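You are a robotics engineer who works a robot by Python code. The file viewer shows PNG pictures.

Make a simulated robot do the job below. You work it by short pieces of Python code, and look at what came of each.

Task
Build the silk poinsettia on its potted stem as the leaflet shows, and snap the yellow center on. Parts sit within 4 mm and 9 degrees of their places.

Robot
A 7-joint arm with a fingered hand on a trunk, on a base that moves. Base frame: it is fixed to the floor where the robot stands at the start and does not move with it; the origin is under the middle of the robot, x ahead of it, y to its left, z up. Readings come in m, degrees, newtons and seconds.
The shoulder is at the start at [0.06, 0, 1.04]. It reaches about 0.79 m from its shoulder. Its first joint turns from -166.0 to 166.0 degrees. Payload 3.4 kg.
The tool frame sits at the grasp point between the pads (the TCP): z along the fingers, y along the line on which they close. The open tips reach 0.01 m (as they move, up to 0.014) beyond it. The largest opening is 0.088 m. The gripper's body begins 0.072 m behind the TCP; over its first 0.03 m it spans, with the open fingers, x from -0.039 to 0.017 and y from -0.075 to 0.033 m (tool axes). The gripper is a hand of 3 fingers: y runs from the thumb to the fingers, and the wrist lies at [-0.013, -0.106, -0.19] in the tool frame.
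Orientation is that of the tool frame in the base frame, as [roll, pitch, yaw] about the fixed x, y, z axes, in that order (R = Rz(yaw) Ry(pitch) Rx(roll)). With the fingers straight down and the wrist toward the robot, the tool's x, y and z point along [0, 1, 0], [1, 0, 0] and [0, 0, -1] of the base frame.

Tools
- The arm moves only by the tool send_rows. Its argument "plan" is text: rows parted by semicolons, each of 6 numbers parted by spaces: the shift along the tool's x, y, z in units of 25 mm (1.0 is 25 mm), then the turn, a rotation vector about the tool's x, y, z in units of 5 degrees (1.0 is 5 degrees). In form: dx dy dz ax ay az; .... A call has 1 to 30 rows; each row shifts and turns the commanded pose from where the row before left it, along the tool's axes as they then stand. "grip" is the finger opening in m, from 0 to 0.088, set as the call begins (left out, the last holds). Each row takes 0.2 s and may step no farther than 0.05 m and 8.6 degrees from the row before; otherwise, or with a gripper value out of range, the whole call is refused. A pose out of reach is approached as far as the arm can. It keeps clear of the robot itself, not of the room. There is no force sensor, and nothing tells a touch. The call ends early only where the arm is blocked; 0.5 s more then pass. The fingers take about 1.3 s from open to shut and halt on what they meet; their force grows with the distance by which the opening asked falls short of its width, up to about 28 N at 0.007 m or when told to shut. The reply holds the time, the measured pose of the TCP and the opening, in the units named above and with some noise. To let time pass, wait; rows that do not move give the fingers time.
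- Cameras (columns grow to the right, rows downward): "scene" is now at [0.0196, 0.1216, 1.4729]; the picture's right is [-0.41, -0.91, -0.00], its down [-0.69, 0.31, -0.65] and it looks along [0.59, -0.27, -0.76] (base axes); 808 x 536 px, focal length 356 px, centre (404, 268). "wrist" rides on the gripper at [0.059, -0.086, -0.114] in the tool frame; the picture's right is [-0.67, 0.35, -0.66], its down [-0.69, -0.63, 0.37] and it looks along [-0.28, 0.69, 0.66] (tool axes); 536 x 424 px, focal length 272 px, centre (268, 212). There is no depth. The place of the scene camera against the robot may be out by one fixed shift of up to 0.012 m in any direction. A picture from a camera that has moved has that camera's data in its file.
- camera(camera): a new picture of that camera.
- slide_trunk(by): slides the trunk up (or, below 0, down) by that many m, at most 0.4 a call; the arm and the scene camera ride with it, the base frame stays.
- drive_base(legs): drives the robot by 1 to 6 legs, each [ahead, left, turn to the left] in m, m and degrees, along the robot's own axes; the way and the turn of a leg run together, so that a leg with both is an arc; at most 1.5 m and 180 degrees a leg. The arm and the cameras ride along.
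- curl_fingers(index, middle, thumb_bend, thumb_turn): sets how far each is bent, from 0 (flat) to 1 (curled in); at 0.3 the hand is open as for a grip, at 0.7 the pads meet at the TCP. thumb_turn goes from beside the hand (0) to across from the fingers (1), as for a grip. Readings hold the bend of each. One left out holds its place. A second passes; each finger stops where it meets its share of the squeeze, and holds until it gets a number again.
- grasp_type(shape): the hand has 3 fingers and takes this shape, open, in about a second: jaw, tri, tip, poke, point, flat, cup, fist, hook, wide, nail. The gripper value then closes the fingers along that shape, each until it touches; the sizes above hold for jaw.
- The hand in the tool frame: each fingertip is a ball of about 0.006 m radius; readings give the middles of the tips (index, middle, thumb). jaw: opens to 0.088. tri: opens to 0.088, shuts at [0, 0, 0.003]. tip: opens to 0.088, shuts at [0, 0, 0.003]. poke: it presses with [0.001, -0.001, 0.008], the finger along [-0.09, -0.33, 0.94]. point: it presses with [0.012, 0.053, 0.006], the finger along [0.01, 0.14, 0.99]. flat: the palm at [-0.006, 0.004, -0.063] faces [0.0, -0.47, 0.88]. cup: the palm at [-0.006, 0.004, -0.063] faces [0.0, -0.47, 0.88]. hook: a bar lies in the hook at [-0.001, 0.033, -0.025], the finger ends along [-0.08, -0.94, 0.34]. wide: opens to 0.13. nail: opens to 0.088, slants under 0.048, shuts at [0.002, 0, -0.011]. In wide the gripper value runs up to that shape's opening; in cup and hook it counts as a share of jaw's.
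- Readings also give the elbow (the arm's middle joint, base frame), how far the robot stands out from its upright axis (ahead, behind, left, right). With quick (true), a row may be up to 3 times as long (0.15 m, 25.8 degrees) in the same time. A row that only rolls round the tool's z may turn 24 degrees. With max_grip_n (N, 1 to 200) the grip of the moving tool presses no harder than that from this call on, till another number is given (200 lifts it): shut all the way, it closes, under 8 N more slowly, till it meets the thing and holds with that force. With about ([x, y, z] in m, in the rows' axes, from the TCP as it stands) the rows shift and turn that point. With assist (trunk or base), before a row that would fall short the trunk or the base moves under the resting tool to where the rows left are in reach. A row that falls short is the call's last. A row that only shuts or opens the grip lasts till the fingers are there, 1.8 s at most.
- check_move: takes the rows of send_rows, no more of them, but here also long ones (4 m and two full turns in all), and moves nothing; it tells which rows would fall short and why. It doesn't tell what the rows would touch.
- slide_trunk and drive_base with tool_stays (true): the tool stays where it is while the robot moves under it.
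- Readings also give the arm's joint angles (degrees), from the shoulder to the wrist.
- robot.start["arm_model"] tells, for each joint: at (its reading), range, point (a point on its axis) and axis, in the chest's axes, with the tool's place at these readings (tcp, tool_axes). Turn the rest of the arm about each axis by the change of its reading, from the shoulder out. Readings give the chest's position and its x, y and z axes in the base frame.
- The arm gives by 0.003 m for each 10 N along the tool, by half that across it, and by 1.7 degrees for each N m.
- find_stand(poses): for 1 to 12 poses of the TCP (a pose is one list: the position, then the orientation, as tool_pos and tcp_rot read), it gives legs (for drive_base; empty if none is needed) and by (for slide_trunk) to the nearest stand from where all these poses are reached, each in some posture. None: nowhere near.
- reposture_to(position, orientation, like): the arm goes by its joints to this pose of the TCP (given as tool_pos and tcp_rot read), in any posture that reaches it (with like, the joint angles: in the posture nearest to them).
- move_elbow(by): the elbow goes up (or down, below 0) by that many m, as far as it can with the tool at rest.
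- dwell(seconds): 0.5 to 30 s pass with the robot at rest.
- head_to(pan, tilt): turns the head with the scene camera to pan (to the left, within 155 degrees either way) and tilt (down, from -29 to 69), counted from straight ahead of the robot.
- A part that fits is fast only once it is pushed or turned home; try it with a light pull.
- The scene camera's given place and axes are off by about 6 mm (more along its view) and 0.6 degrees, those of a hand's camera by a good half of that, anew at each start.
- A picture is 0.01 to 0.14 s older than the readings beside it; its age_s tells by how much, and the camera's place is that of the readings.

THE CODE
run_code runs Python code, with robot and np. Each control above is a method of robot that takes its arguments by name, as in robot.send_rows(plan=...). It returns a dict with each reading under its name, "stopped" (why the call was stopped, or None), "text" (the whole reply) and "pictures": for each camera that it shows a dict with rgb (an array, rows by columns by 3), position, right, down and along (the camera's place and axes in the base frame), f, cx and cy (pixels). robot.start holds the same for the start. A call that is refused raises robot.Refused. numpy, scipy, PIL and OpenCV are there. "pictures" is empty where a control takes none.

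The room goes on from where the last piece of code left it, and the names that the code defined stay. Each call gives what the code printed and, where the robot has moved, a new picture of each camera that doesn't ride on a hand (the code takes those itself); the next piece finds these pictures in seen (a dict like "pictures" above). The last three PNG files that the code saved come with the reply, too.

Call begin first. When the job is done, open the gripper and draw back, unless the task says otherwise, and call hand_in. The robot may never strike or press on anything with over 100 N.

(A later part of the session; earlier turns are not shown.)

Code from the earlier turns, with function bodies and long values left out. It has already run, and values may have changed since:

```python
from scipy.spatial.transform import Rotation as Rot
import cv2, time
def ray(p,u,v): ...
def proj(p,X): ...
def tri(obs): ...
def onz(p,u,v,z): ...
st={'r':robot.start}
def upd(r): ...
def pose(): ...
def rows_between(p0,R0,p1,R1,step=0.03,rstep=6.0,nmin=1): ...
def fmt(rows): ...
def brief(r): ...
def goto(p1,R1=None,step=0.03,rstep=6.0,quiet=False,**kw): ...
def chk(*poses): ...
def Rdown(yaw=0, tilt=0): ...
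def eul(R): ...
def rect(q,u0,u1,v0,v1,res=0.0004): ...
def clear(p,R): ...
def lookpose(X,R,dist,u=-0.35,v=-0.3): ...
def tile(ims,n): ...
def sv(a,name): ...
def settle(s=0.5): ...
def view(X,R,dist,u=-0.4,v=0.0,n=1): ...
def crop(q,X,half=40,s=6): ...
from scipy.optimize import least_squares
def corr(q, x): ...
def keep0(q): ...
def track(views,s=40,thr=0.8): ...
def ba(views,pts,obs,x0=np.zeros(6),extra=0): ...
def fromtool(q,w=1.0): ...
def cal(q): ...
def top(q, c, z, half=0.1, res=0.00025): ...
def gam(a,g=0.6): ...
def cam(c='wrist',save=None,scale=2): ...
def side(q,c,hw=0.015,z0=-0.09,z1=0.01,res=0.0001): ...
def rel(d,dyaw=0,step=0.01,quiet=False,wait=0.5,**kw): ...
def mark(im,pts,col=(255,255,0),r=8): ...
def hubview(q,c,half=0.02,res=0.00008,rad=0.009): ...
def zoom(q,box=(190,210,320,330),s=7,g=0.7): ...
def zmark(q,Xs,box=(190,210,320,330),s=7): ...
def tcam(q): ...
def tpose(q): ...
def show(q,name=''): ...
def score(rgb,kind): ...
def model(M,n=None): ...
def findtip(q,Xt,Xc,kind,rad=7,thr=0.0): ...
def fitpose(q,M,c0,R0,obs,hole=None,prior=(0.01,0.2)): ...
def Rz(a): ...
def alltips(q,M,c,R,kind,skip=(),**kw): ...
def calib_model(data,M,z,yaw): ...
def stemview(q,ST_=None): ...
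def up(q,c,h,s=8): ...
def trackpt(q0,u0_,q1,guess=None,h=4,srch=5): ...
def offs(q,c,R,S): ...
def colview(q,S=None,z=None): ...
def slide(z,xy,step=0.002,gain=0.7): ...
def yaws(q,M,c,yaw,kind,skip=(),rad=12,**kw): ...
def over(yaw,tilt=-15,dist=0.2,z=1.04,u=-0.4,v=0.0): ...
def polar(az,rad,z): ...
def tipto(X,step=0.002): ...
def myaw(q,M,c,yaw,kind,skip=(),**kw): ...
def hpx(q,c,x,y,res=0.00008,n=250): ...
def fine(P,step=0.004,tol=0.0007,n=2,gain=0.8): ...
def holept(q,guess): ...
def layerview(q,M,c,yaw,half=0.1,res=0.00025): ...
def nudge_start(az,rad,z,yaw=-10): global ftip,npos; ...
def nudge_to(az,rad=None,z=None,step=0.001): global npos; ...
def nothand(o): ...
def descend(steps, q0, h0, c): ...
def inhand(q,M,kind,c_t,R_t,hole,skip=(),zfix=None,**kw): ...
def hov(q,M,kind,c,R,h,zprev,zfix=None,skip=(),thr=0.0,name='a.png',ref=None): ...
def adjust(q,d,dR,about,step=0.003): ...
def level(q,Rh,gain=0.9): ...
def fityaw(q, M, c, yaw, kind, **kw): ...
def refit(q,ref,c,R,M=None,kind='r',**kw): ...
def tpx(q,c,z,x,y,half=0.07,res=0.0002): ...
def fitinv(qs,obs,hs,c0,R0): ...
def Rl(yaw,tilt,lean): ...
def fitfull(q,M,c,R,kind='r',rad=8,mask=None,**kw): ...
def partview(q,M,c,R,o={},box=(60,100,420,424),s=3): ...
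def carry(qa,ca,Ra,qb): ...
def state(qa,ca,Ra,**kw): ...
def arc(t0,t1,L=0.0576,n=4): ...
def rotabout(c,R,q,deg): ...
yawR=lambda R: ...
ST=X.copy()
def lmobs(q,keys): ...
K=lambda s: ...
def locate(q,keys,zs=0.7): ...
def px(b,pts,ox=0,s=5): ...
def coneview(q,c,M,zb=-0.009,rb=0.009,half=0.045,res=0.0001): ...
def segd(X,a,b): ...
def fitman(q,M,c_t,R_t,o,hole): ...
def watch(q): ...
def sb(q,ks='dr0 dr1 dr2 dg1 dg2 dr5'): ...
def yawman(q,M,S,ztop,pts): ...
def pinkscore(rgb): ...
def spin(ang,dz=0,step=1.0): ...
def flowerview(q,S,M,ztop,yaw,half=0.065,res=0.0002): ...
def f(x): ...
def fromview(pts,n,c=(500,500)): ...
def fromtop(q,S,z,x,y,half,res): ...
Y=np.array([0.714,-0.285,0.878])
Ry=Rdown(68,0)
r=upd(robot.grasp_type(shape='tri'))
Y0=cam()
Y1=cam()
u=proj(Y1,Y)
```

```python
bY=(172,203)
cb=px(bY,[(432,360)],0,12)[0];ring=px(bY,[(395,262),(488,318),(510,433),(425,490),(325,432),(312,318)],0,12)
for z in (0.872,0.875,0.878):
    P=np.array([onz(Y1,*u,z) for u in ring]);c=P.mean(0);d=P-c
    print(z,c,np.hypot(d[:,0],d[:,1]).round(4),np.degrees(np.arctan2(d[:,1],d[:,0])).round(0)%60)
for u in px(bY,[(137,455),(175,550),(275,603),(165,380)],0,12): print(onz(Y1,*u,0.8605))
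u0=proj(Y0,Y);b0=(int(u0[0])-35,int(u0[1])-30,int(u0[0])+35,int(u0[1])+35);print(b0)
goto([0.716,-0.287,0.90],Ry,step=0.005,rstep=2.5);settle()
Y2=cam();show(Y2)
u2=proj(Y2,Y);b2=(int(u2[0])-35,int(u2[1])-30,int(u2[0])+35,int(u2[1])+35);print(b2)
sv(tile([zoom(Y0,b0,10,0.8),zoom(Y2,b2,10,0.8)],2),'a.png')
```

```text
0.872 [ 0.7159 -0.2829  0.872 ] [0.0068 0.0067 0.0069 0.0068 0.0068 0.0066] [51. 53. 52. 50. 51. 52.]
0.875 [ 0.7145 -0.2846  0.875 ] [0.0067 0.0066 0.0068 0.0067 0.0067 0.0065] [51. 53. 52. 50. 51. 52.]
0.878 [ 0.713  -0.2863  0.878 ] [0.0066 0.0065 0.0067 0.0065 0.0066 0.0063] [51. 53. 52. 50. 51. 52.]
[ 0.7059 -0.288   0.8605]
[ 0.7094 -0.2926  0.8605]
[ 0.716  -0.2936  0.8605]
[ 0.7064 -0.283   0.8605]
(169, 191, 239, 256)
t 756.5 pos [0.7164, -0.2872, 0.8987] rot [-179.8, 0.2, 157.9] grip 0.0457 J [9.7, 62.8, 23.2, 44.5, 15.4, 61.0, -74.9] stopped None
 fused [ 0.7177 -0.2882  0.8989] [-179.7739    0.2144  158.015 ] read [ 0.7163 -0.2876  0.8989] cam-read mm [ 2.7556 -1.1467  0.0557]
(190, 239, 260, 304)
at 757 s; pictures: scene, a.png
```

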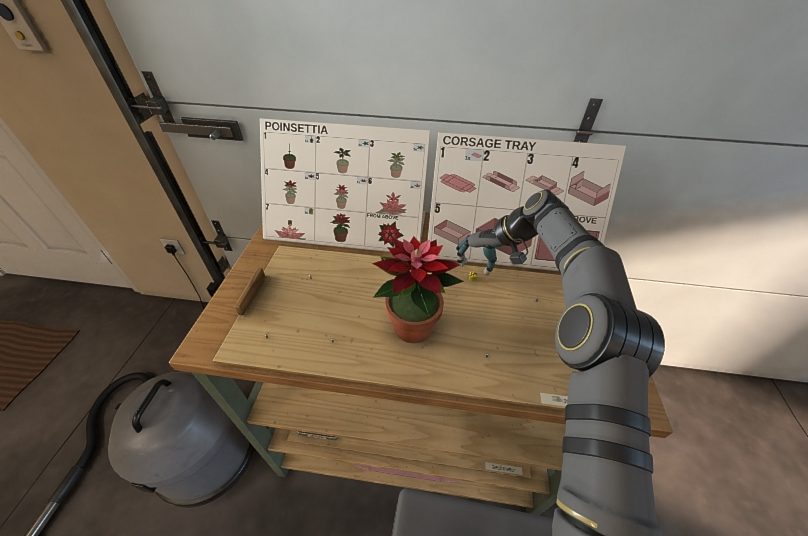

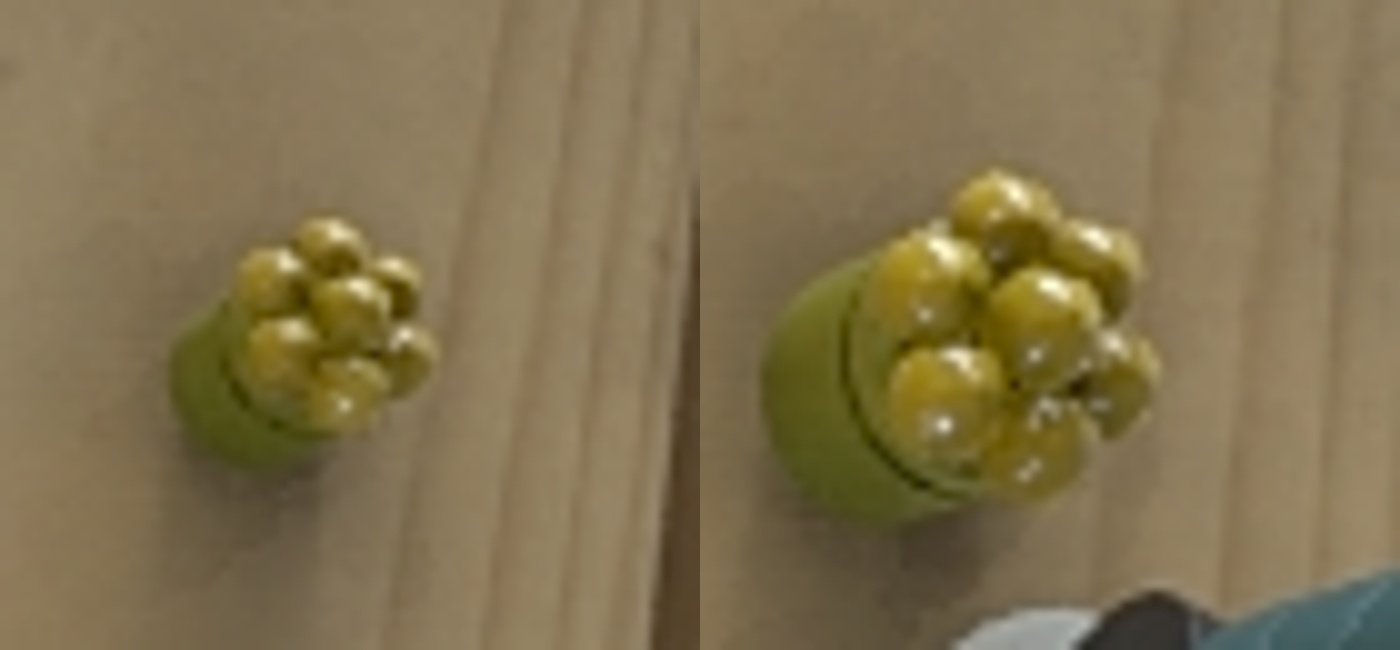

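```python
cb2=px(b2,[(1042,326)],700,10)[0];ring2=px(b2,[(1005,222),(1088,270),(1108,380),(1035,442),(946,402),(932,285)],700,10)
bot2=px(b2,[(760,375),(775,440),(820,500),(880,528),(780,315)],700,10);gr2=px(b2,[(841,340),(852,410),(890,462),(945,493)],700,10)
bot1=px(bY,[(137,455),(175,550),(275,603),(165,380)],0,12);gr1=px(bY,[(237,455),(270,505),(330,543)],0,12)
A_=np.radians(np.arange(0,360,2.));circ=np.stack([np.cos(A_),np.sin(A_),0*A_],1)
def cdist(q,c,R,r,z,u):
    P=proj(q,c+(circ*r+[0,0,z])@R.T);i=np.argmin(np.linalg.norm(P-u,axis=1));t=P[(i+1)%180]-P[i-1];t/=np.linalg.norm(t);d=u-P[i];return d[0]*t[1]-d[1]*t[0]
def beads(rb,zb,zc): 
    a=-np.radians(np.arange(6)*60.);return np.r_[np.stack([rb*np.cos(a),rb*np.sin(a),np.full(6,zb)],1),[[0,0,zc]]]
def f(x):
    e=[];rb,zb,zc,rs,zg=x[5:10]/1000
    for j,(q,B,bo,gr) in enumerate([(Y1,ring+[cb],bot1,gr1),(Y2,ring2+[cb2],bot2,gr2)]):
        c=np.array([x[2*j]/1000,x[2*j+1]/1000,0.8605]);R=Rz(x[4])
        e+=list(np.ravel(proj(q,c+beads(rb,zb,zc)@R.T)-B))+[cdist(q,c,R,rs,0,u) for u in bo]+[cdist(q,c,R,rs,zg,u) for u in gr]
    return np.array(e)
d=onz(Y1,*ring[0],0.877)-[0.7135,-0.2857,0];a0=np.degrees(np.arctan2(d[1],d[0]))
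s=least_squares(f,[713.5,-285.5,713.5,-285.5,a0,6.6,16,18,8,10]);print(s.x.round(2),s.fun.std())
Mc=dict(zip(['rb','zb','zc','rs','zg'],s.x[5:]/1000));cy=np.array([s.x[2]/1000,s.x[3]/1000,0.8605]);yy=s.x[4]
def capview(q,c,R,box=None,s=10):
    u=proj(q,c+R@[0,0,0.01]);box=box or (int(u[0])-35,int(u[1])-32,int(u[0])+35,int(u[1])+33)
    im=zoom(q,box,s,0.8);P=np.r_[circ[::8]*Mc['rs'],circ[::8]*Mc['rs']+[0,0,Mc['zg']]]
    im=mark(im,(proj(q,c+P@R.T)-box[:2])*s,col=(255,0,255),r=1);print('box',box)
    return mark(im,(proj(q,c+beads(Mc['rb'],Mc['zb'],Mc['zc'])@R.T)-box[:2])*s,col=(0,0,255),r=7)
sv(capview(Y2,cy,Rz(yy)),'a.png')
p,Rt=tpose(Y2);print('bottom in tool',Rt.T@(cy-p)*1000)
```

```text
[ 713.84 -285.39  713.14 -286.48  111.59    6.5    15.84   18.13    8.18    9.69] 0.21422825602627776
box (181, 242, 251, 307)
bottom in tool [ 4.9861  0.0254 38.4097]
at 757 s; pictures: a.png
```

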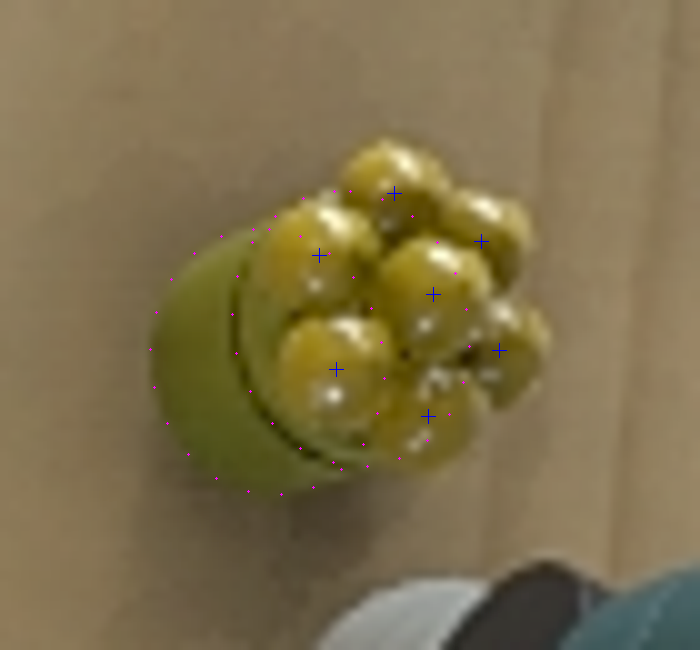

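```python
def capfit(q,c,R,qr,cr,Rr,free=3):
    # tracks the bead cluster from a reference picture
    u0=proj(qr,cr+Rr@[0,0,0.016]);g=proj(q,c+R@[0,0,0.016]);u,sc=trackpt(qr,u0,q,g,h=9,srch=7);return u,sc
t=Rt.T@(cy-p);d=Rt@(t-[0,0.0005,0.024]);print(d)
rel(d,step=0.003,quiet=True,grip=0.036)
q=cam();u,sc=capfit(q,cy,Rz(yy),Y2,cy,Rz(yy));c=onz(q,*u,0.8765)-[0,0,0.016];p,Rt=tpose(q);t=Rt.T@(c-p);print(sc,t*1000)
d=Rt@(t-[0,0.0005,0.011]);assert abs(d[2])<0.016 and np.abs(d[:2]).max()<0.004
rel(d,step=0.002,quiet=True)
qa=cam();show(qa);u,sc=capfit(qa,c,Rz(yy),q,c,Rz(yy));c=onz(qa,*u,0.8765)-[0,0,0.016];p,Rt=tpose(qa);t=Rt.T@(c-p);print(sc,t*1000,st['r']['fingertips'])
sv(capview(qa,c,Rz(yy),box=(200,205,310,335),s=7),'a.png')
```

```text
[-0.0048  0.0014 -0.0144]
0.92008924 [ 0.0166  1.1802 25.528 ]
 fused [ 0.7147 -0.2867  0.8721] [-179.781     0.2372  157.9971] read [ 0.7134 -0.2869  0.8717] cam-read mm [2.684  0.3912 0.8243]
0.8872891 [-0.5061  1.0666 11.6104] [[0.0066, 0.0229, 0.0032], [-0.0067, 0.0231, 0.0027], [-0.0002, -0.0253, 0.0032]]
box (200, 205, 310, 335)
at 762 s; pictures: scene, a.png
```

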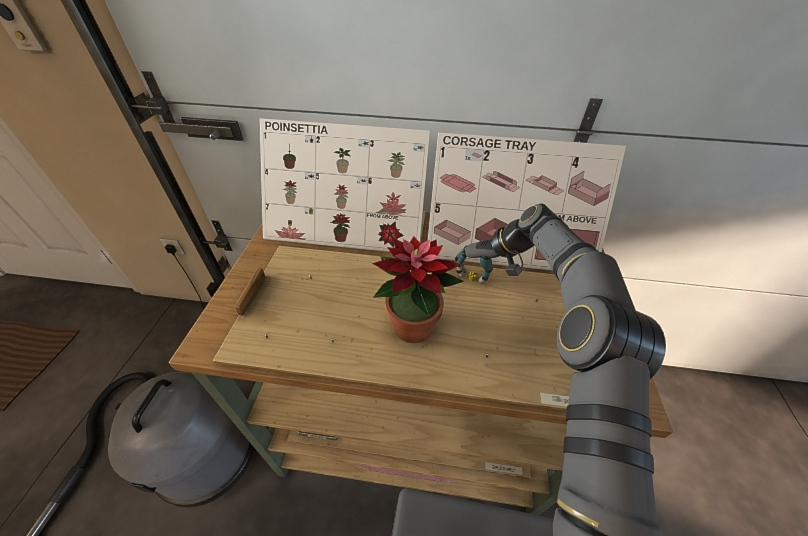

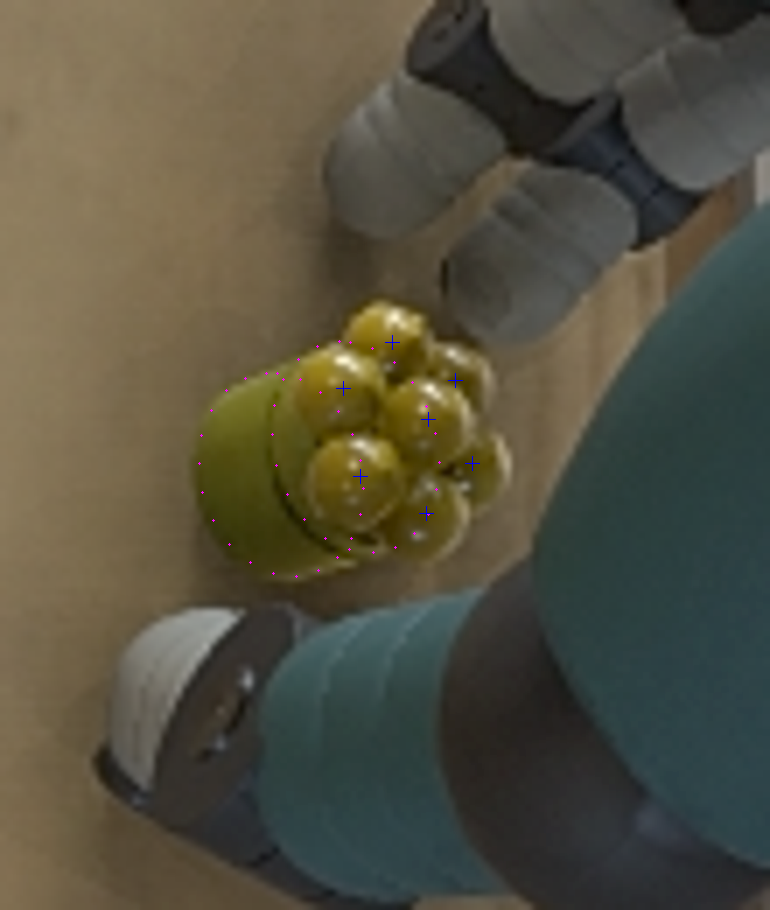

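```python
rel(Rt@(t-[0,0.0003,0.011]),step=0.001,quiet=True)
qa2=cam();u,sc=capfit(qa2,c,Rz(yy),qa,c,Rz(yy));c=onz(qa2,*u,0.8765)-[0,0,0.016];p,Rt=tpose(qa2);t=Rt.T@(c-p);print(sc,t*1000)
r=upd(robot.send_rows(plan='0 0 0 0 0 0',grip=0.0,max_grip_n=2));r=settle(1.0);brief(r);print(r['fingertips'])
r=settle(1.0);print(r['fingertips'])
qb=cam()
sv(capview(qb,c,Rz(yy),box=(210,220,300,310),s=10),'a.png')
```

```text
0.9108237 [-0.4797  0.4553 10.864 ]
t 765.4 pos [0.7133, -0.2841, 0.8704] rot [-179.8, 0.2, 158.0] grip 0.0082 J [10.3, 64.0, 23.6, 48.2, 15.7, 56.8, -77.0] stopped None
[[0.0069, 0.0086, 0.0043], [-0.0071, 0.0105, 0.0031], [-0.0004, -0.0121, 0.0034]]
[[0.0069, 0.0086, 0.0043], [-0.0071, 0.0105, 0.0031], [-0.0004, -0.0121, 0.0034]]
box (210, 220, 300, 310)
at 766 s; pictures: scene, a.png
```

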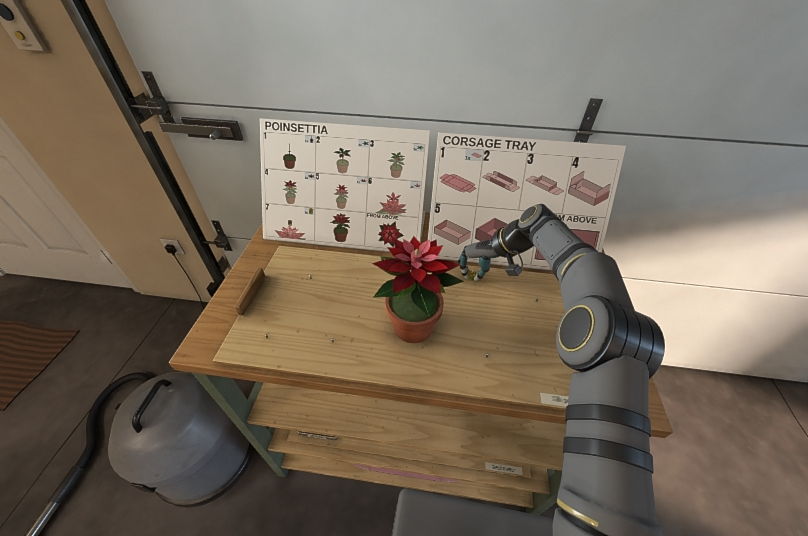

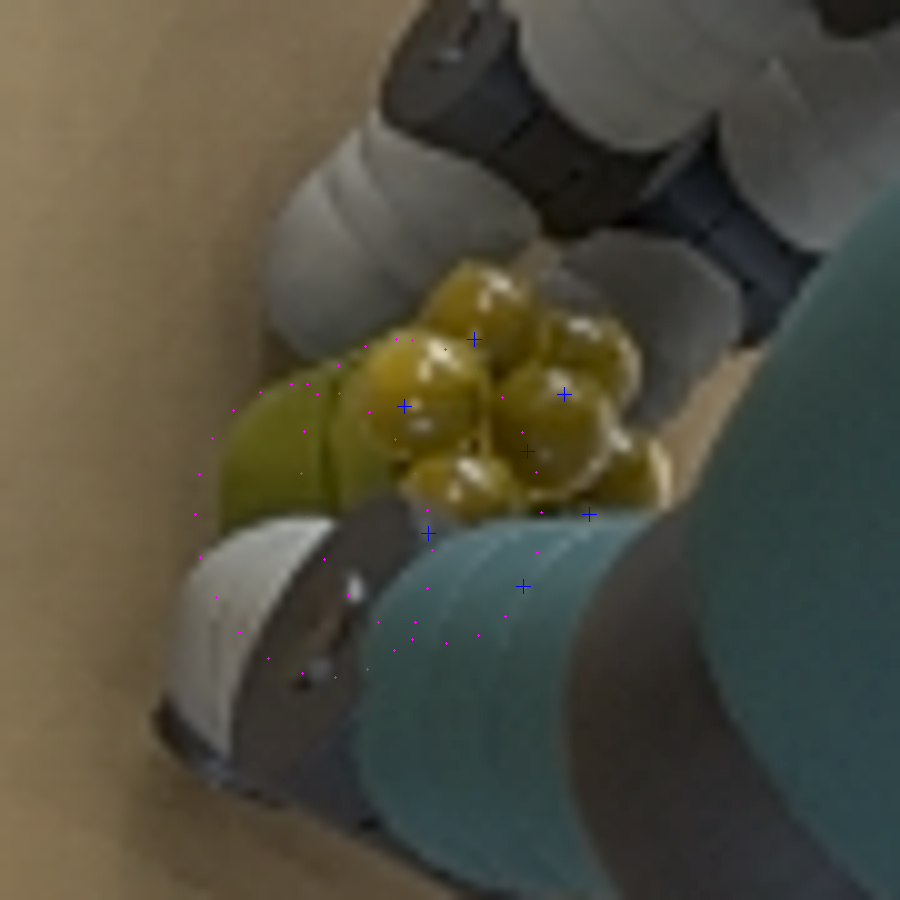

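```python
def capman(q,c,R,B,bo,gr,zfix,prior=None):
    t=tcam(q);Bm=beads(Mc['rb'],Mc['zb'],Mc['zc'])
    def f(x):
        R2=Rot.from_rotvec(x[3:]).as_matrix()@R;c2=c+x[:3]
        e=list(np.ravel([proj(t,c2+R2@Bm[k])-u for k,u in B.items()]))+[cdist(t,c2,R2,Mc['rs'],0,u) for u in bo]+[cdist(t,c2,R2,Mc['rs'],Mc['zg'],u) for u in gr]
        return np.r_[e,(c2[2]-zfix)/0.001,x[3:]*1.0]
    s=least_squares(f,np.zeros(6),x_scale=[.001]*3+[.01]*3,diff_step=None);R2=Rot.from_rotvec(s.x[3:]).as_matrix()@R;c2=c+s.x[:3]
    print('bottom',(c2*1000).round(1),'tilt',np.degrees(R2[:2,2]).round(1),'at 8mm',((c2+R2[:,2]*0.008)*1000).round(1),'res',s.fun.round(1));return c2,R2
bb=(210,220)
p,Rt=tpose(qb);cc=t.copy();Rc=Rt.T@Rz(yy)
B=dict(zip([0,1,2,4,5,6],px(bb,[(485,313),(587,368),(615,485),(463,514),(420,393),(552,428)],0,10)))
cc,Rc=capman(qb,cc,Rc,B,px(bb,[(218,490),(232,430),(275,383)],0,10),px(bb,[(325,440),(330,500),(330,390)],0,10),0.0108)
rel([0,0,0.008],step=0.002,wait=1.5);q1=cam()
settle(2);q2=cam()
u0=proj(tcam(qb),cc+Rc@[0,0,0.016])+[0,-3]
for q in (q1,q2):u,sc=trackpt(qb,u0,q,h=7,srch=5);print(u-u0,sc,st['r']['fingertips'])
sv(capview(tcam(q2),cc,Rc,box=(210,220,300,310),s=10),'a.png')
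```

```text
bottom [-1.5  2.5 10.4] tilt [0.7 0.7] at 8mm [-1.4  2.6  2.4] res [ 0.3  0.7 -0.8 -0.1 -0.4 -0.2 -0.6  0.1  0.5 -0.2 -0.4 -0.1 -0.3 -0.1  0.1 -0.1 -0.4 -0.4 -0.4  0.  -0.  -0.1]
t 769.0 pos [0.714, -0.2851, 0.8778] rot [-179.8, 0.2, 158.0] grip 0.0082 J [10.3, 63.2, 23.6, 48.2, 15.6, 57.5, -76.5] stopped None
[0. 0.] 0.9817908 [[0.0069, 0.0086, 0.0043], [-0.0071, 0.0105, 0.0031], [-0.0004, -0.0121, 0.0034]]
[0. 0.] 0.9813467 [[0.0069, 0.0086, 0.0043], [-0.0071, 0.0105, 0.0031], [-0.0004, -0.0121, 0.0034]]
box (210, 220, 300, 310)
at 771 s; pictures: scene, a.png
```

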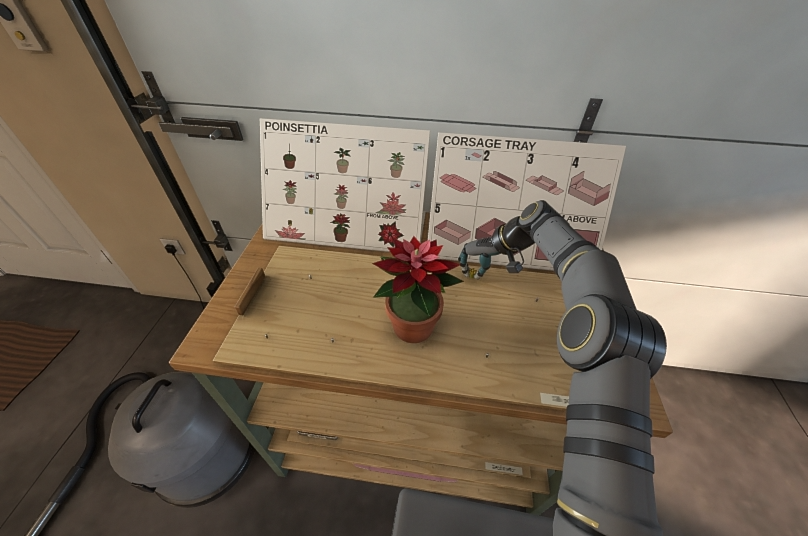

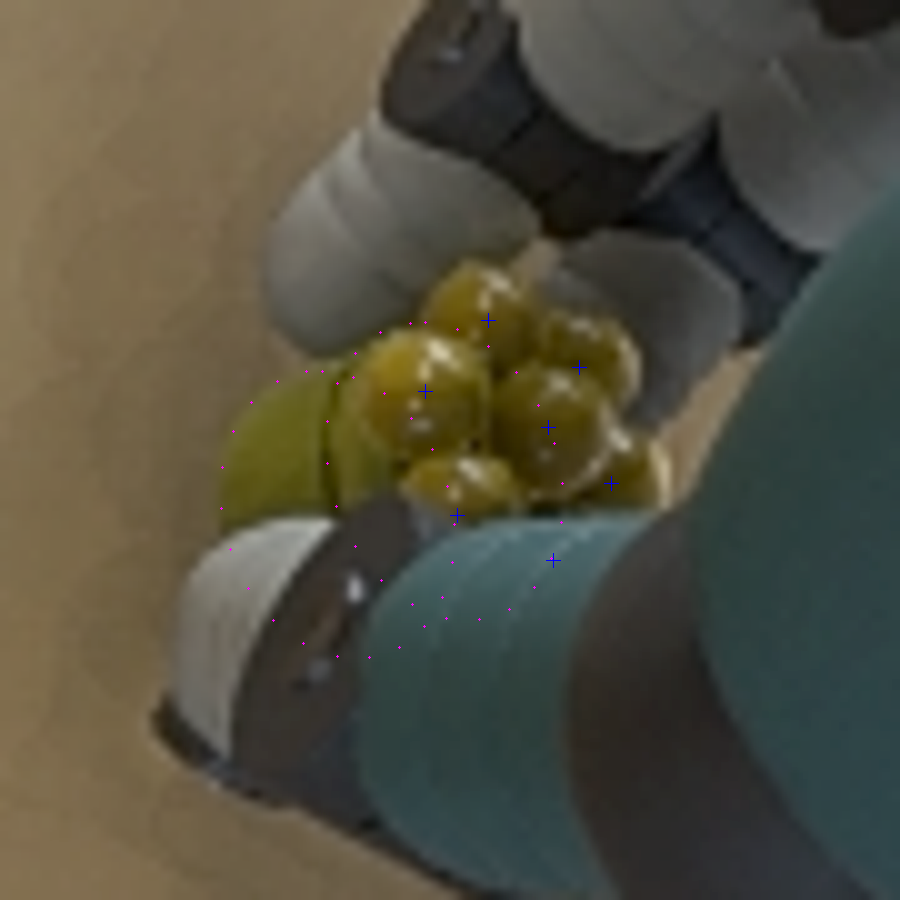

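```python
qcap=q2;ucap=u0.copy()
def capwatch(q):
    u,sc=trackpt(qcap,ucap,q,h=7,srch=6);print('cap moved px',(u-ucap).round(1),round(sc,2),st['r']['fingertips']);return u-ucap,sc
bead_now=yawR(tpose(q2)[1]@Rc);print('bead yaw',bead_now%60)
Rq=Rdown(68-((bead_now%60)-37),0);print(eul(Rq))
c_t=np.array([-0.0013,0.0022,0.0102])
chk(([0.713,-0.295,0.93],Ry),([0.69,-0.34,1.0],Ry),([0.63,-0.35,1.125],Rq),([ST[0],ST[1],1.125],Rq),([ST[0],ST[1],1.07],Rq))
goto([0.713,-0.295,0.93],step=0.006,quiet=True)
goto([0.69,-0.34,1.0],step=0.01,quiet=True)
goto([0.63,-0.35,1.125],Rq,step=0.01,rstep=1.5);capwatch(cam())
V=[]
for d in [(-0.01,-0.07),(-0.07,-0.035),(-0.05,0.035)]:
    P=np.array([ST[0],ST[1],0])+Rq@[d[0],d[1],0];P[2]=1.12
    goto(P,Rq,step=0.01,rstep=1.2,quiet=True);settle()
    q=cam();show(q);V.append(q);capwatch(q)
ims=[]
for q in V:
    im,rt=side(q,ST,0.02,-0.04,0.01,0.0001);im=gam(im,0.7)
    for x in (175,225):
        for y in range(100,200,20): cv2.circle(im,(x,y),1,(255,0,255),-1)
    ims.append(mark(im,[(200,100),(200,195)]));print(rt,q['position'])
sv(tile(ims,3),'a.png');sv(tile([zoom(q,(0,100,340,424),1) for q in V],3),'b.png')
```

```text
bead yaw 55.502202835775165
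[np.float64(180.0), np.float64(0.0), np.float64(139.49779716422486)]
every row is in reach
fingertips at the last pose, as now bent (base frame): [[0.552, -0.159, 1.067], [0.564, -0.166, 1.068], [0.543, -0.179, 1.068]]
t 778.8 pos [0.6282, -0.3503, 1.1248] rot [180.0, 0.2, 139.6] grip 0.0083 J [23.1, 22.7, 23.2, 67.6, 21.4, 68.8, -56.6] stopped None
cap moved px [-0.8  0.1] 0.78 [[0.0069, 0.0086, 0.0043], [-0.0071, 0.0105, 0.0031], [-0.0004, -0.0121, 0.0034]]
 fused [ 0.5162 -0.2297  1.1212] [-179.8262   -0.04    139.6443] read [ 0.5159 -0.2292  1.1217] cam-read mm [ 0.6831 -0.926  -1.0136]
cap moved px [-0.4  0. ] 0.83 [[0.0069, 0.0086, 0.0043], [-0.0071, 0.0105, 0.0031], [-0.0004, -0.0121, 0.0034]]
 fused [ 0.584  -0.2418  1.1194] [179.563   -0.2046 139.718 ] read [ 0.5839 -0.2421  1.1193] cam-read mm [0.2831 0.6772 0.1255]
cap moved px [-0.4  0. ] 0.8 [[0.0069, 0.0086, 0.0043], [-0.0071, 0.0105, 0.0031], [-0.0004, -0.0121, 0.0034]]
 fused [ 0.6137 -0.1763  1.1188] [-179.8106    0.319   139.298 ] read [ 0.6127 -0.1755  1.1186] cam-read mm [ 1.9419 -1.5961  0.3781]
cap moved px [-0.5  0. ] 0.79 [[0.0069, 0.0086, 0.0043], [-0.0071, 0.0105, 0.0031], [-0.0004, -0.0121, 0.0034]]
[ 0.5409 -0.8411  0.    ] [ 0.4221 -0.2538  1.2335]
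[ 0.8392 -0.5439  0.    ] [ 0.4894 -0.2672  1.2309]
[ 0.6594 -0.7518  0.    ] [ 0.5189 -0.1994  1.2307]
at 788 s; pictures: scene, a.png, b.png
```

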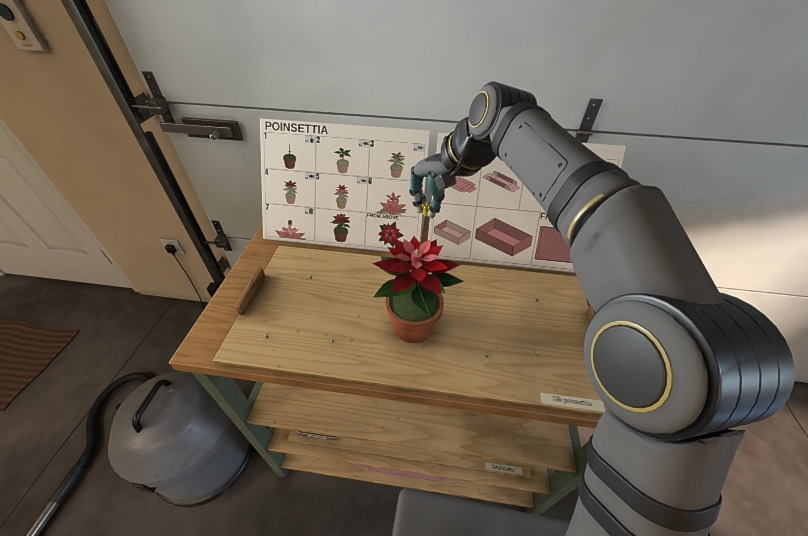

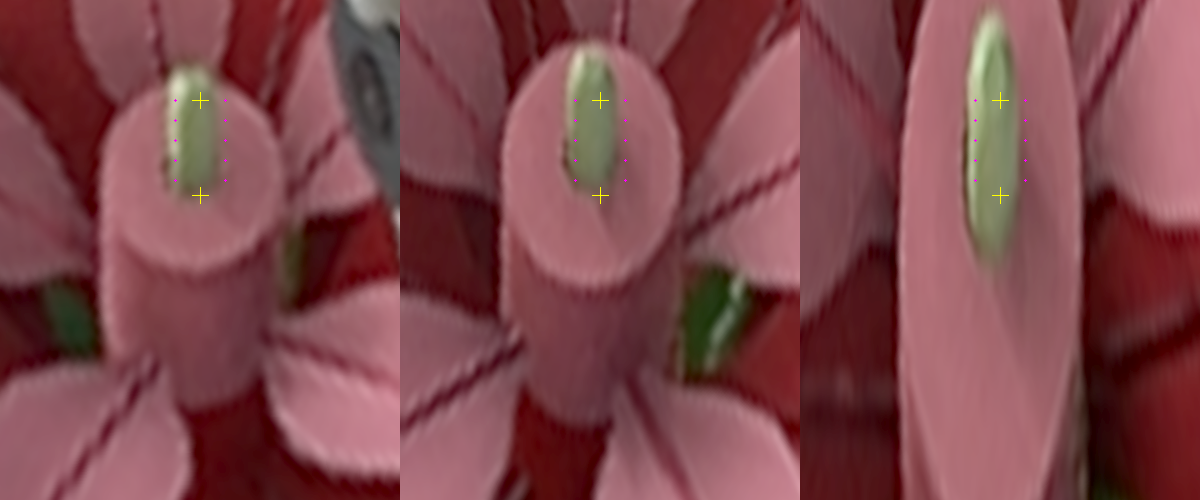

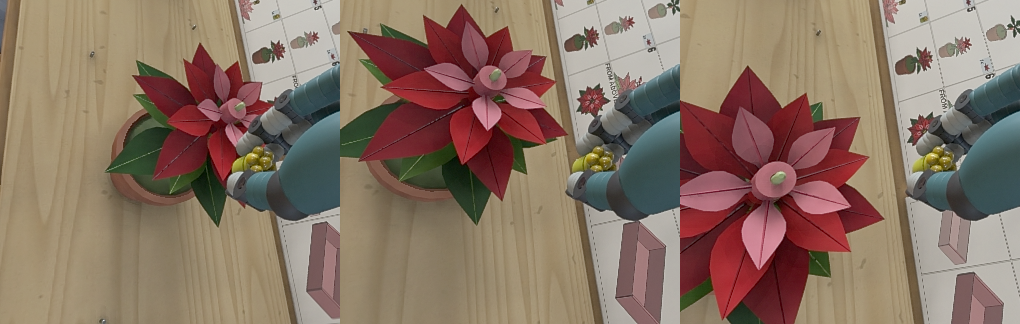

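```python
def unside(qq,S,x,y):
    d=S-qq['position'];d[2]=0;d/=np.linalg.norm(d);rt=np.array([d[1],-d[0],0])
    return proj(qq,S+(x-200)*1e-4*rt+np.array([0,0,-(y-100)*1e-4]))
X,res=tri([(qq,*unside(qq,ST,x,y)) for qq,(x,y) in zip(V,[(191,80),(192,65),(191,70)])]);print(X,res,ST)
H,res=tri([(qq,*unside(qq,ST,x,y)) for qq,(x,y) in zip(V,[(194,175),(193.5,163)])]);print(H,res)
for qq,ks in zip(V,['dr0 dr1 dr2 dg3 dg4 dg2','dr0 dr1 dr2 dr3 dr4 dr5','dr0 dr1 dr5 dr4']): locate(qq,K(ks))
ST3=np.array([0.5519,-0.1692,1.080])
goto(ST3+[0,0,0.032]-Rq@c_t,Rq,step=0.008,rstep=1.2,quiet=True)
rel([0,0,-0.010],step=0.004,quiet=True)
q=cam();show(q);capwatch(q)
b_t=c_t
S=locate(q,K('dr1 dr2 dr3 dg2 dg3 dg4'));p,Rt=tpose(q);print('stem-bottom',(S-p-Rt@c_t)*1000,(ST3-p-Rt@c_t)*1000)
im,rt=side(q,ST3,0.02,-0.03,0.05,0.0001);print(rt)
sv(tile([mark(gam(im,0.7),[(200,500),(200,595)]),zoom(q,(140,200,300,360),5)],2),'a.png')
```

```text
[ 0.5519 -0.1691  1.0806] [array([ 0.2, -0.3]), array([-0.4,  0.4]), array([ 0.1, -0.2])] [ 0.5523 -0.17    1.0784]
[ 0.5521 -0.1693  1.0709] [array([ 0.1, -0.3]), array([-0.2,  0.4])]
shift mm [ 1.45  1.81 -0.83] res [ 0.4  0.   0.2  0.2  0.1  0.2  0.1 -0.5 -0.1  1.  -0.6 -1.1]
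shift mm [0.08 1.78 1.39] res [ 0.3  0.1  1.   0.4  0.5 -0.2 -0.3 -0.5 -1.2  0.3 -0.6  0.4]
shift mm [-0.48  1.29  0.7 ] res [-0.1  0.   0.6 -0.1 -0.8  0.2]
 fused [ 0.5512 -0.1703  1.1138] [-179.7736   -0.2225  139.3588] read [ 0.5501 -0.1699  1.1133] cam-read mm [ 2.1187 -0.7437  0.9613]
cap moved px [-0.2  0. ] 0.82 [[0.0069, 0.0086, 0.0043], [-0.0071, 0.0105, 0.0031], [-0.0004, -0.0121, 0.0034]]
shift mm [0.52 0.44 0.84] res [ 0.4  0.6  0.7  0.2 -0.5 -0.8 -0.3 -0.1 -0.3  0.3]
stem-bottom [ -0.6722  -0.1564 -24.3296] [ -1.6224   0.254  -23.567 ]
[ 0.2545 -0.9671  0.    ]
at 792 s; pictures: scene, a.png
```

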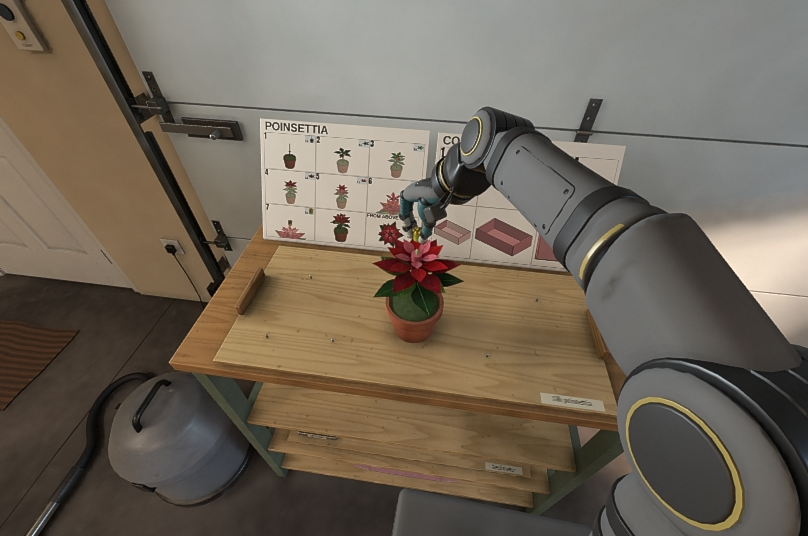

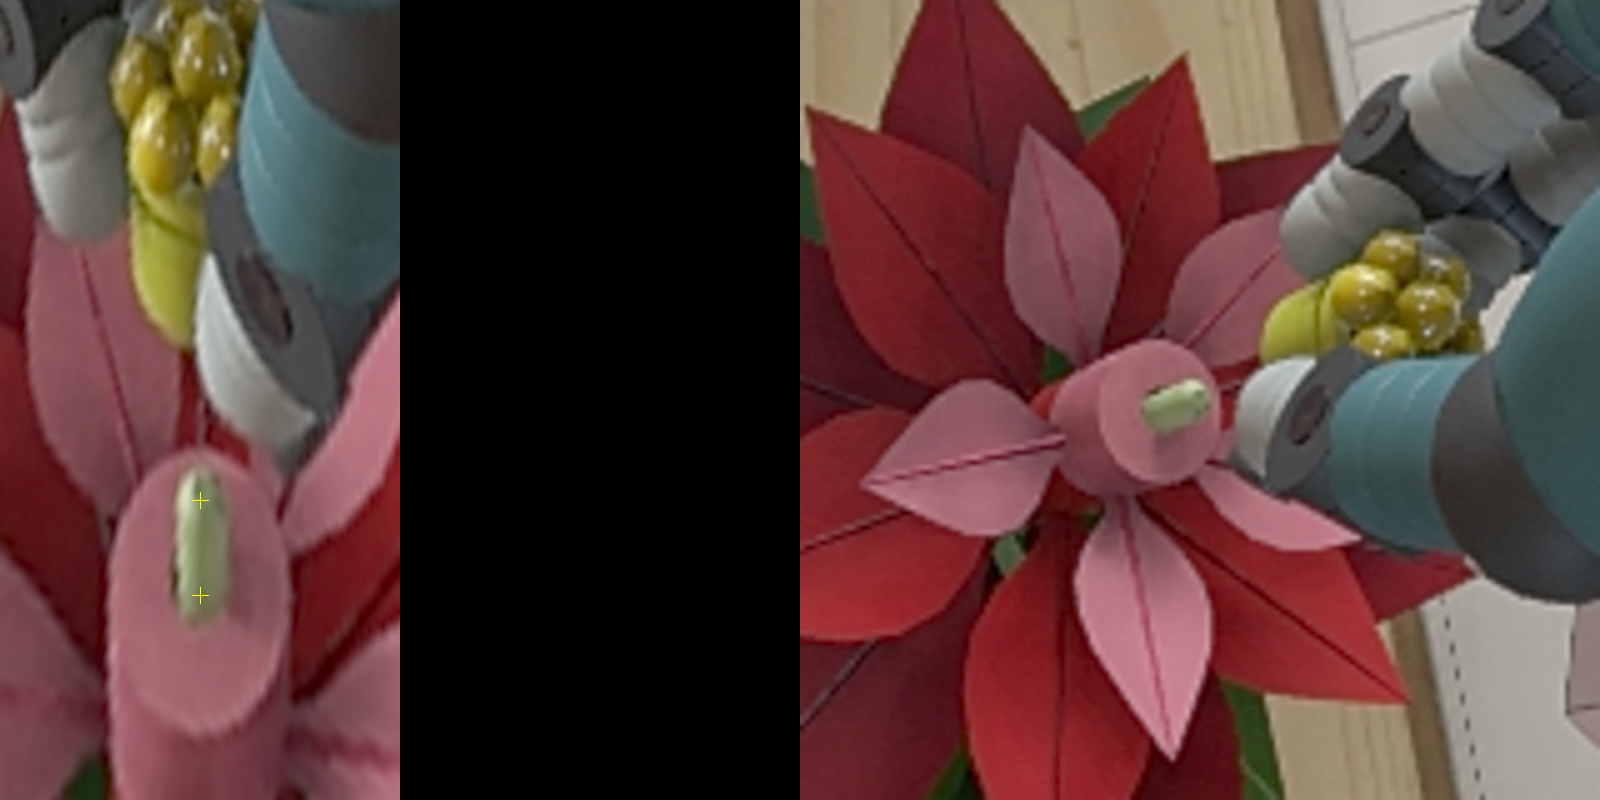

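```python
bias=np.array([0.0003,-0.0005,-0.001]);KS='dr1 dr2 dr3 dg2 dg3 dg4'
rel([-0.001,0.00045,-0.012],step=0.003,quiet=True);q=cam();capwatch(q);d=sb(q,KS)-bias
im1,rt=side(q,ST3,0.02,-0.03,0.04,0.0001)
rel([d[0]*0.7,d[1]*0.7,-0.007],step=0.002,quiet=True);q=cam();capwatch(q);d=sb(q,KS)-bias;print(d*1000)
im2,rt=side(q,ST3,0.02,-0.03,0.04,0.0001)
s_=cam('scene');u=proj(s_,ST3)
sv(tile([mark(gam(im1,0.7),[(200,400),(200,495)]),mark(gam(im2,0.7),[(200,400),(200,495)]),zoom(s_,(int(u[0])-20,int(u[1])-40,int(u[0])+20,int(u[1])+30),10)],3),'a.png')
```

```text
cap moved px [-0.1  0. ] 0.82 [[0.0069, 0.0086, 0.0043], [-0.0071, 0.0105, 0.0031], [-0.0004, -0.0121, 0.0034]]
shift mm [-0.21  0.53  0.14] res [ 0.7  0.6  0.6  0.2 -0.5 -0.5 -0.5 -0.6 -0.1  0.4]
   stem - bottom [  0.7   0.4 -11.6]
cap moved px [-0.1  0. ] 0.82 [[0.0069, 0.0086, 0.0043], [-0.0071, 0.0105, 0.0031], [-0.0004, -0.0121, 0.0034]]
shift mm [0.12 0.65 0.33] res [ 0.6  0.5  0.7  0.3 -0.3 -0.8 -0.5 -0.5 -0.3  0.5]
   stem - bottom [ 0.5 -1.  -5.1]
[ 0.2058 -0.5126 -4.081 ]
at 796 s; pictures: scene, a.png
```

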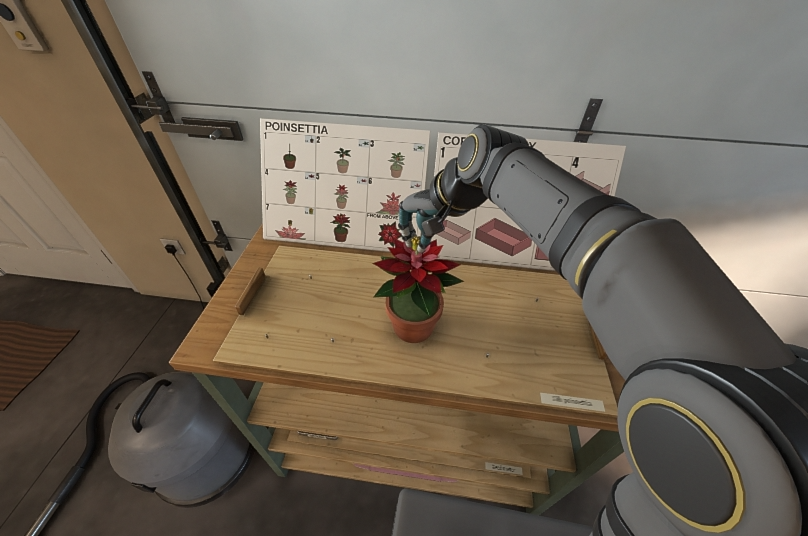

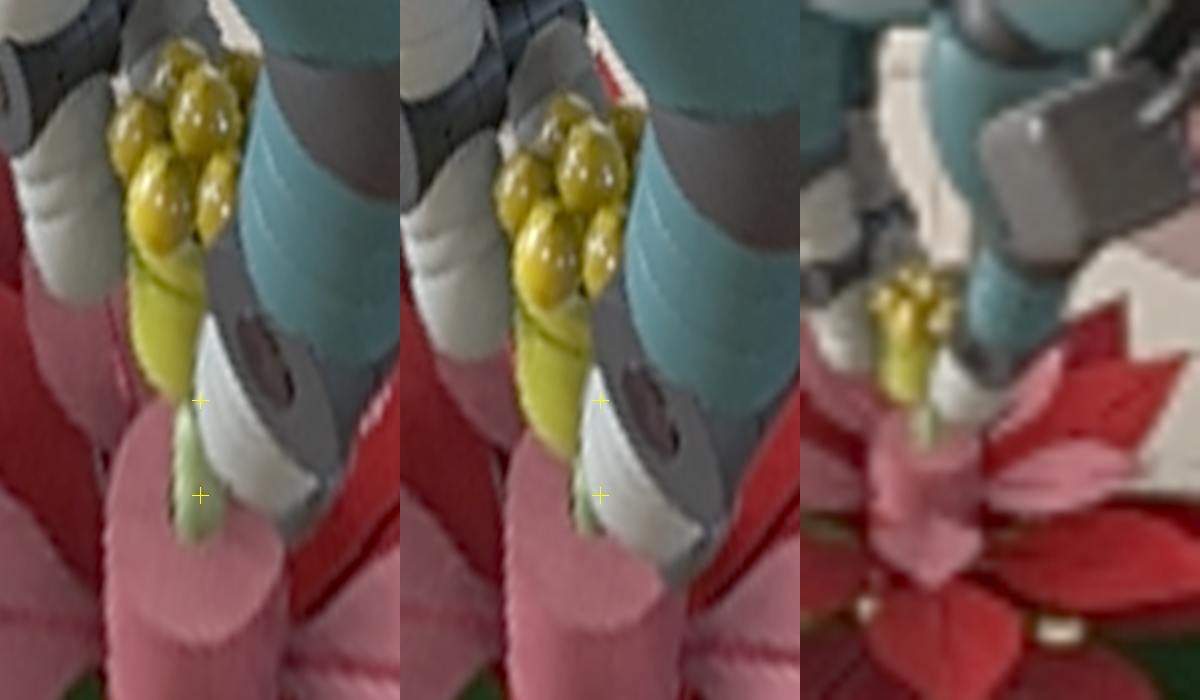

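```python
qcap=q;ims=[]
for s in (0.003,0.002,0.002,0.002,0.002,0.002):
    rel([0,0,-s],step=0.001,quiet=True);q=cam();m,sc=capwatch(q);d=sb(q,KS)-bias
    ims.append(zoom(q,(195,225,295,315),4,0.7))
    if np.linalg.norm(m)>1.2:break
sv(tile(ims,3),'a.png')
```

```text
cap moved px [0. 0.] 1.0 [[0.0069, 0.0086, 0.0043], [-0.0071, 0.0105, 0.0031], [-0.0004, -0.0121, 0.0034]]
shift mm [0.09 0.27 0.2 ] res [ 0.4  0.3  0.9  0.1 -0.4 -0.7 -0.3 -0.2 -0.3  0.6]
   stem - bottom [ 0.2 -1.3 -1.7]
cap moved px [0. 0.] 1.0 [[0.0069, 0.0086, 0.0043], [-0.0071, 0.0105, 0.0031], [-0.0004, -0.0121, 0.0034]]
shift mm [0.74 0.59 0.36] res [ 0.6  0.7  0.9  0.3 -0.5 -0.8 -0.5 -0.6 -0.2  0.5]
   stem - bottom [ 0.7 -1.1 -0.2]
cap moved px [ 0.  -0.1] 0.96 [[0.0069, 0.0086, 0.0043], [-0.0071, 0.0105, 0.0031], [-0.0004, -0.0121, 0.0034]]
shift mm [0.1  0.17 1.36] res [ 0.4  0.6  0.8  0.4 -0.6 -1.  -0.6 -0.4 -0.1  0.4]
   stem - bottom [ 1.2 -0.9  2.3]
cap moved px [0. 0.] 0.99 [[0.0069, 0.0086, 0.0043], [-0.0071, 0.0105, 0.0031], [-0.0004, -0.0121, 0.0034]]
shift mm [0.58 0.6  0.48] res [ 0.6  1.   0.6  0.2 -0.3 -0.9 -0.5 -0.7 -0.3  0.6]
   stem - bottom [ 0.4 -1.   3.9]
cap moved px [0.1 0. ] 0.98 [[0.0069, 0.0086, 0.0043], [-0.0071, 0.0105, 0.0031], [-0.0004, -0.0121, 0.0034]]
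shift mm [0.08 0.69 1.05] res [ 0.5  0.8  0.5  0.2 -0.4 -0.9 -0.3 -0.3 -0.2  0.5]
   stem - bottom [ 0.6 -0.8  5.6]
cap moved px [ 0.1 -0.2] 0.94 [[0.0069, 0.0086, 0.0043], [-0.0071, 0.0105, 0.0031], [-0.0004, -0.0121, 0.0034]]
shift mm [0.26 0.3  0.88] res [ 0.5  0.5  0.5  0.5 -0.4 -0.9 -0.8 -0.6  0.   0.5]
   stem - bottom [ 0.7 -0.7  7.9]
at 803 s; pictures: scene, a.png
```

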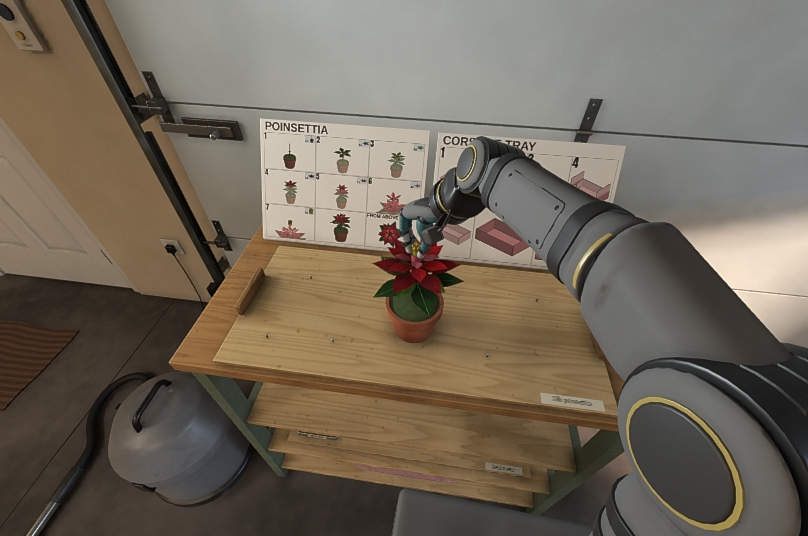

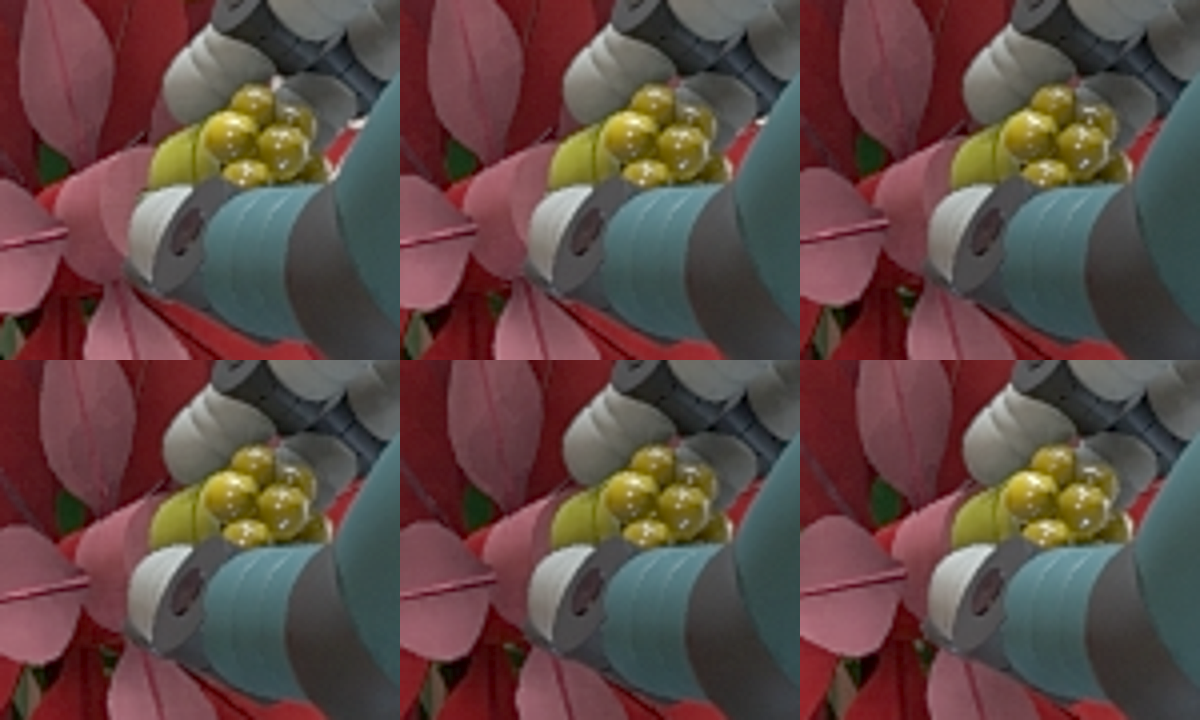

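```python
ims=[];Q=[]
for s in (0.001,0.001,0.001,0.001,0.001):
    rel([0,0,-s],step=0.0005,quiet=True);q=cam();m,sc=capwatch(q);d=sb(q,KS)-bias;Q.append(q)
    ims.append(zoom(q,(205,235,275,295),6,0.7))
    if np.linalg.norm(m)>1.3:break
sv(tile(ims,3),'a.png')
```

```text
cap moved px [ 0.5 -0.2] 0.91 [[0.0069, 0.0086, 0.0043], [-0.0071, 0.0105, 0.0031], [-0.0004, -0.0121, 0.0034]]
shift mm [0.35 0.9  1.07] res [ 0.5  0.7  0.7  0.4 -0.5 -0.8 -0.5 -0.5 -0.1  0.5]
   stem - bottom [ 0.8 -0.9  8.7]
cap moved px [1.9 0.6] 0.89 [[0.0071, 0.0083, 0.0028], [-0.0071, 0.0105, 0.0031], [-0.0004, -0.0121, 0.0034]]
shift mm [0.51 0.09 0.43] res [ 0.8  0.8  0.9  0.3 -0.5 -0.8 -0.8 -0.8 -0.2  0.5]
   stem - bottom [ 0.9 -0.9 10.2]
at 806 s; pictures: scene, a.png
```

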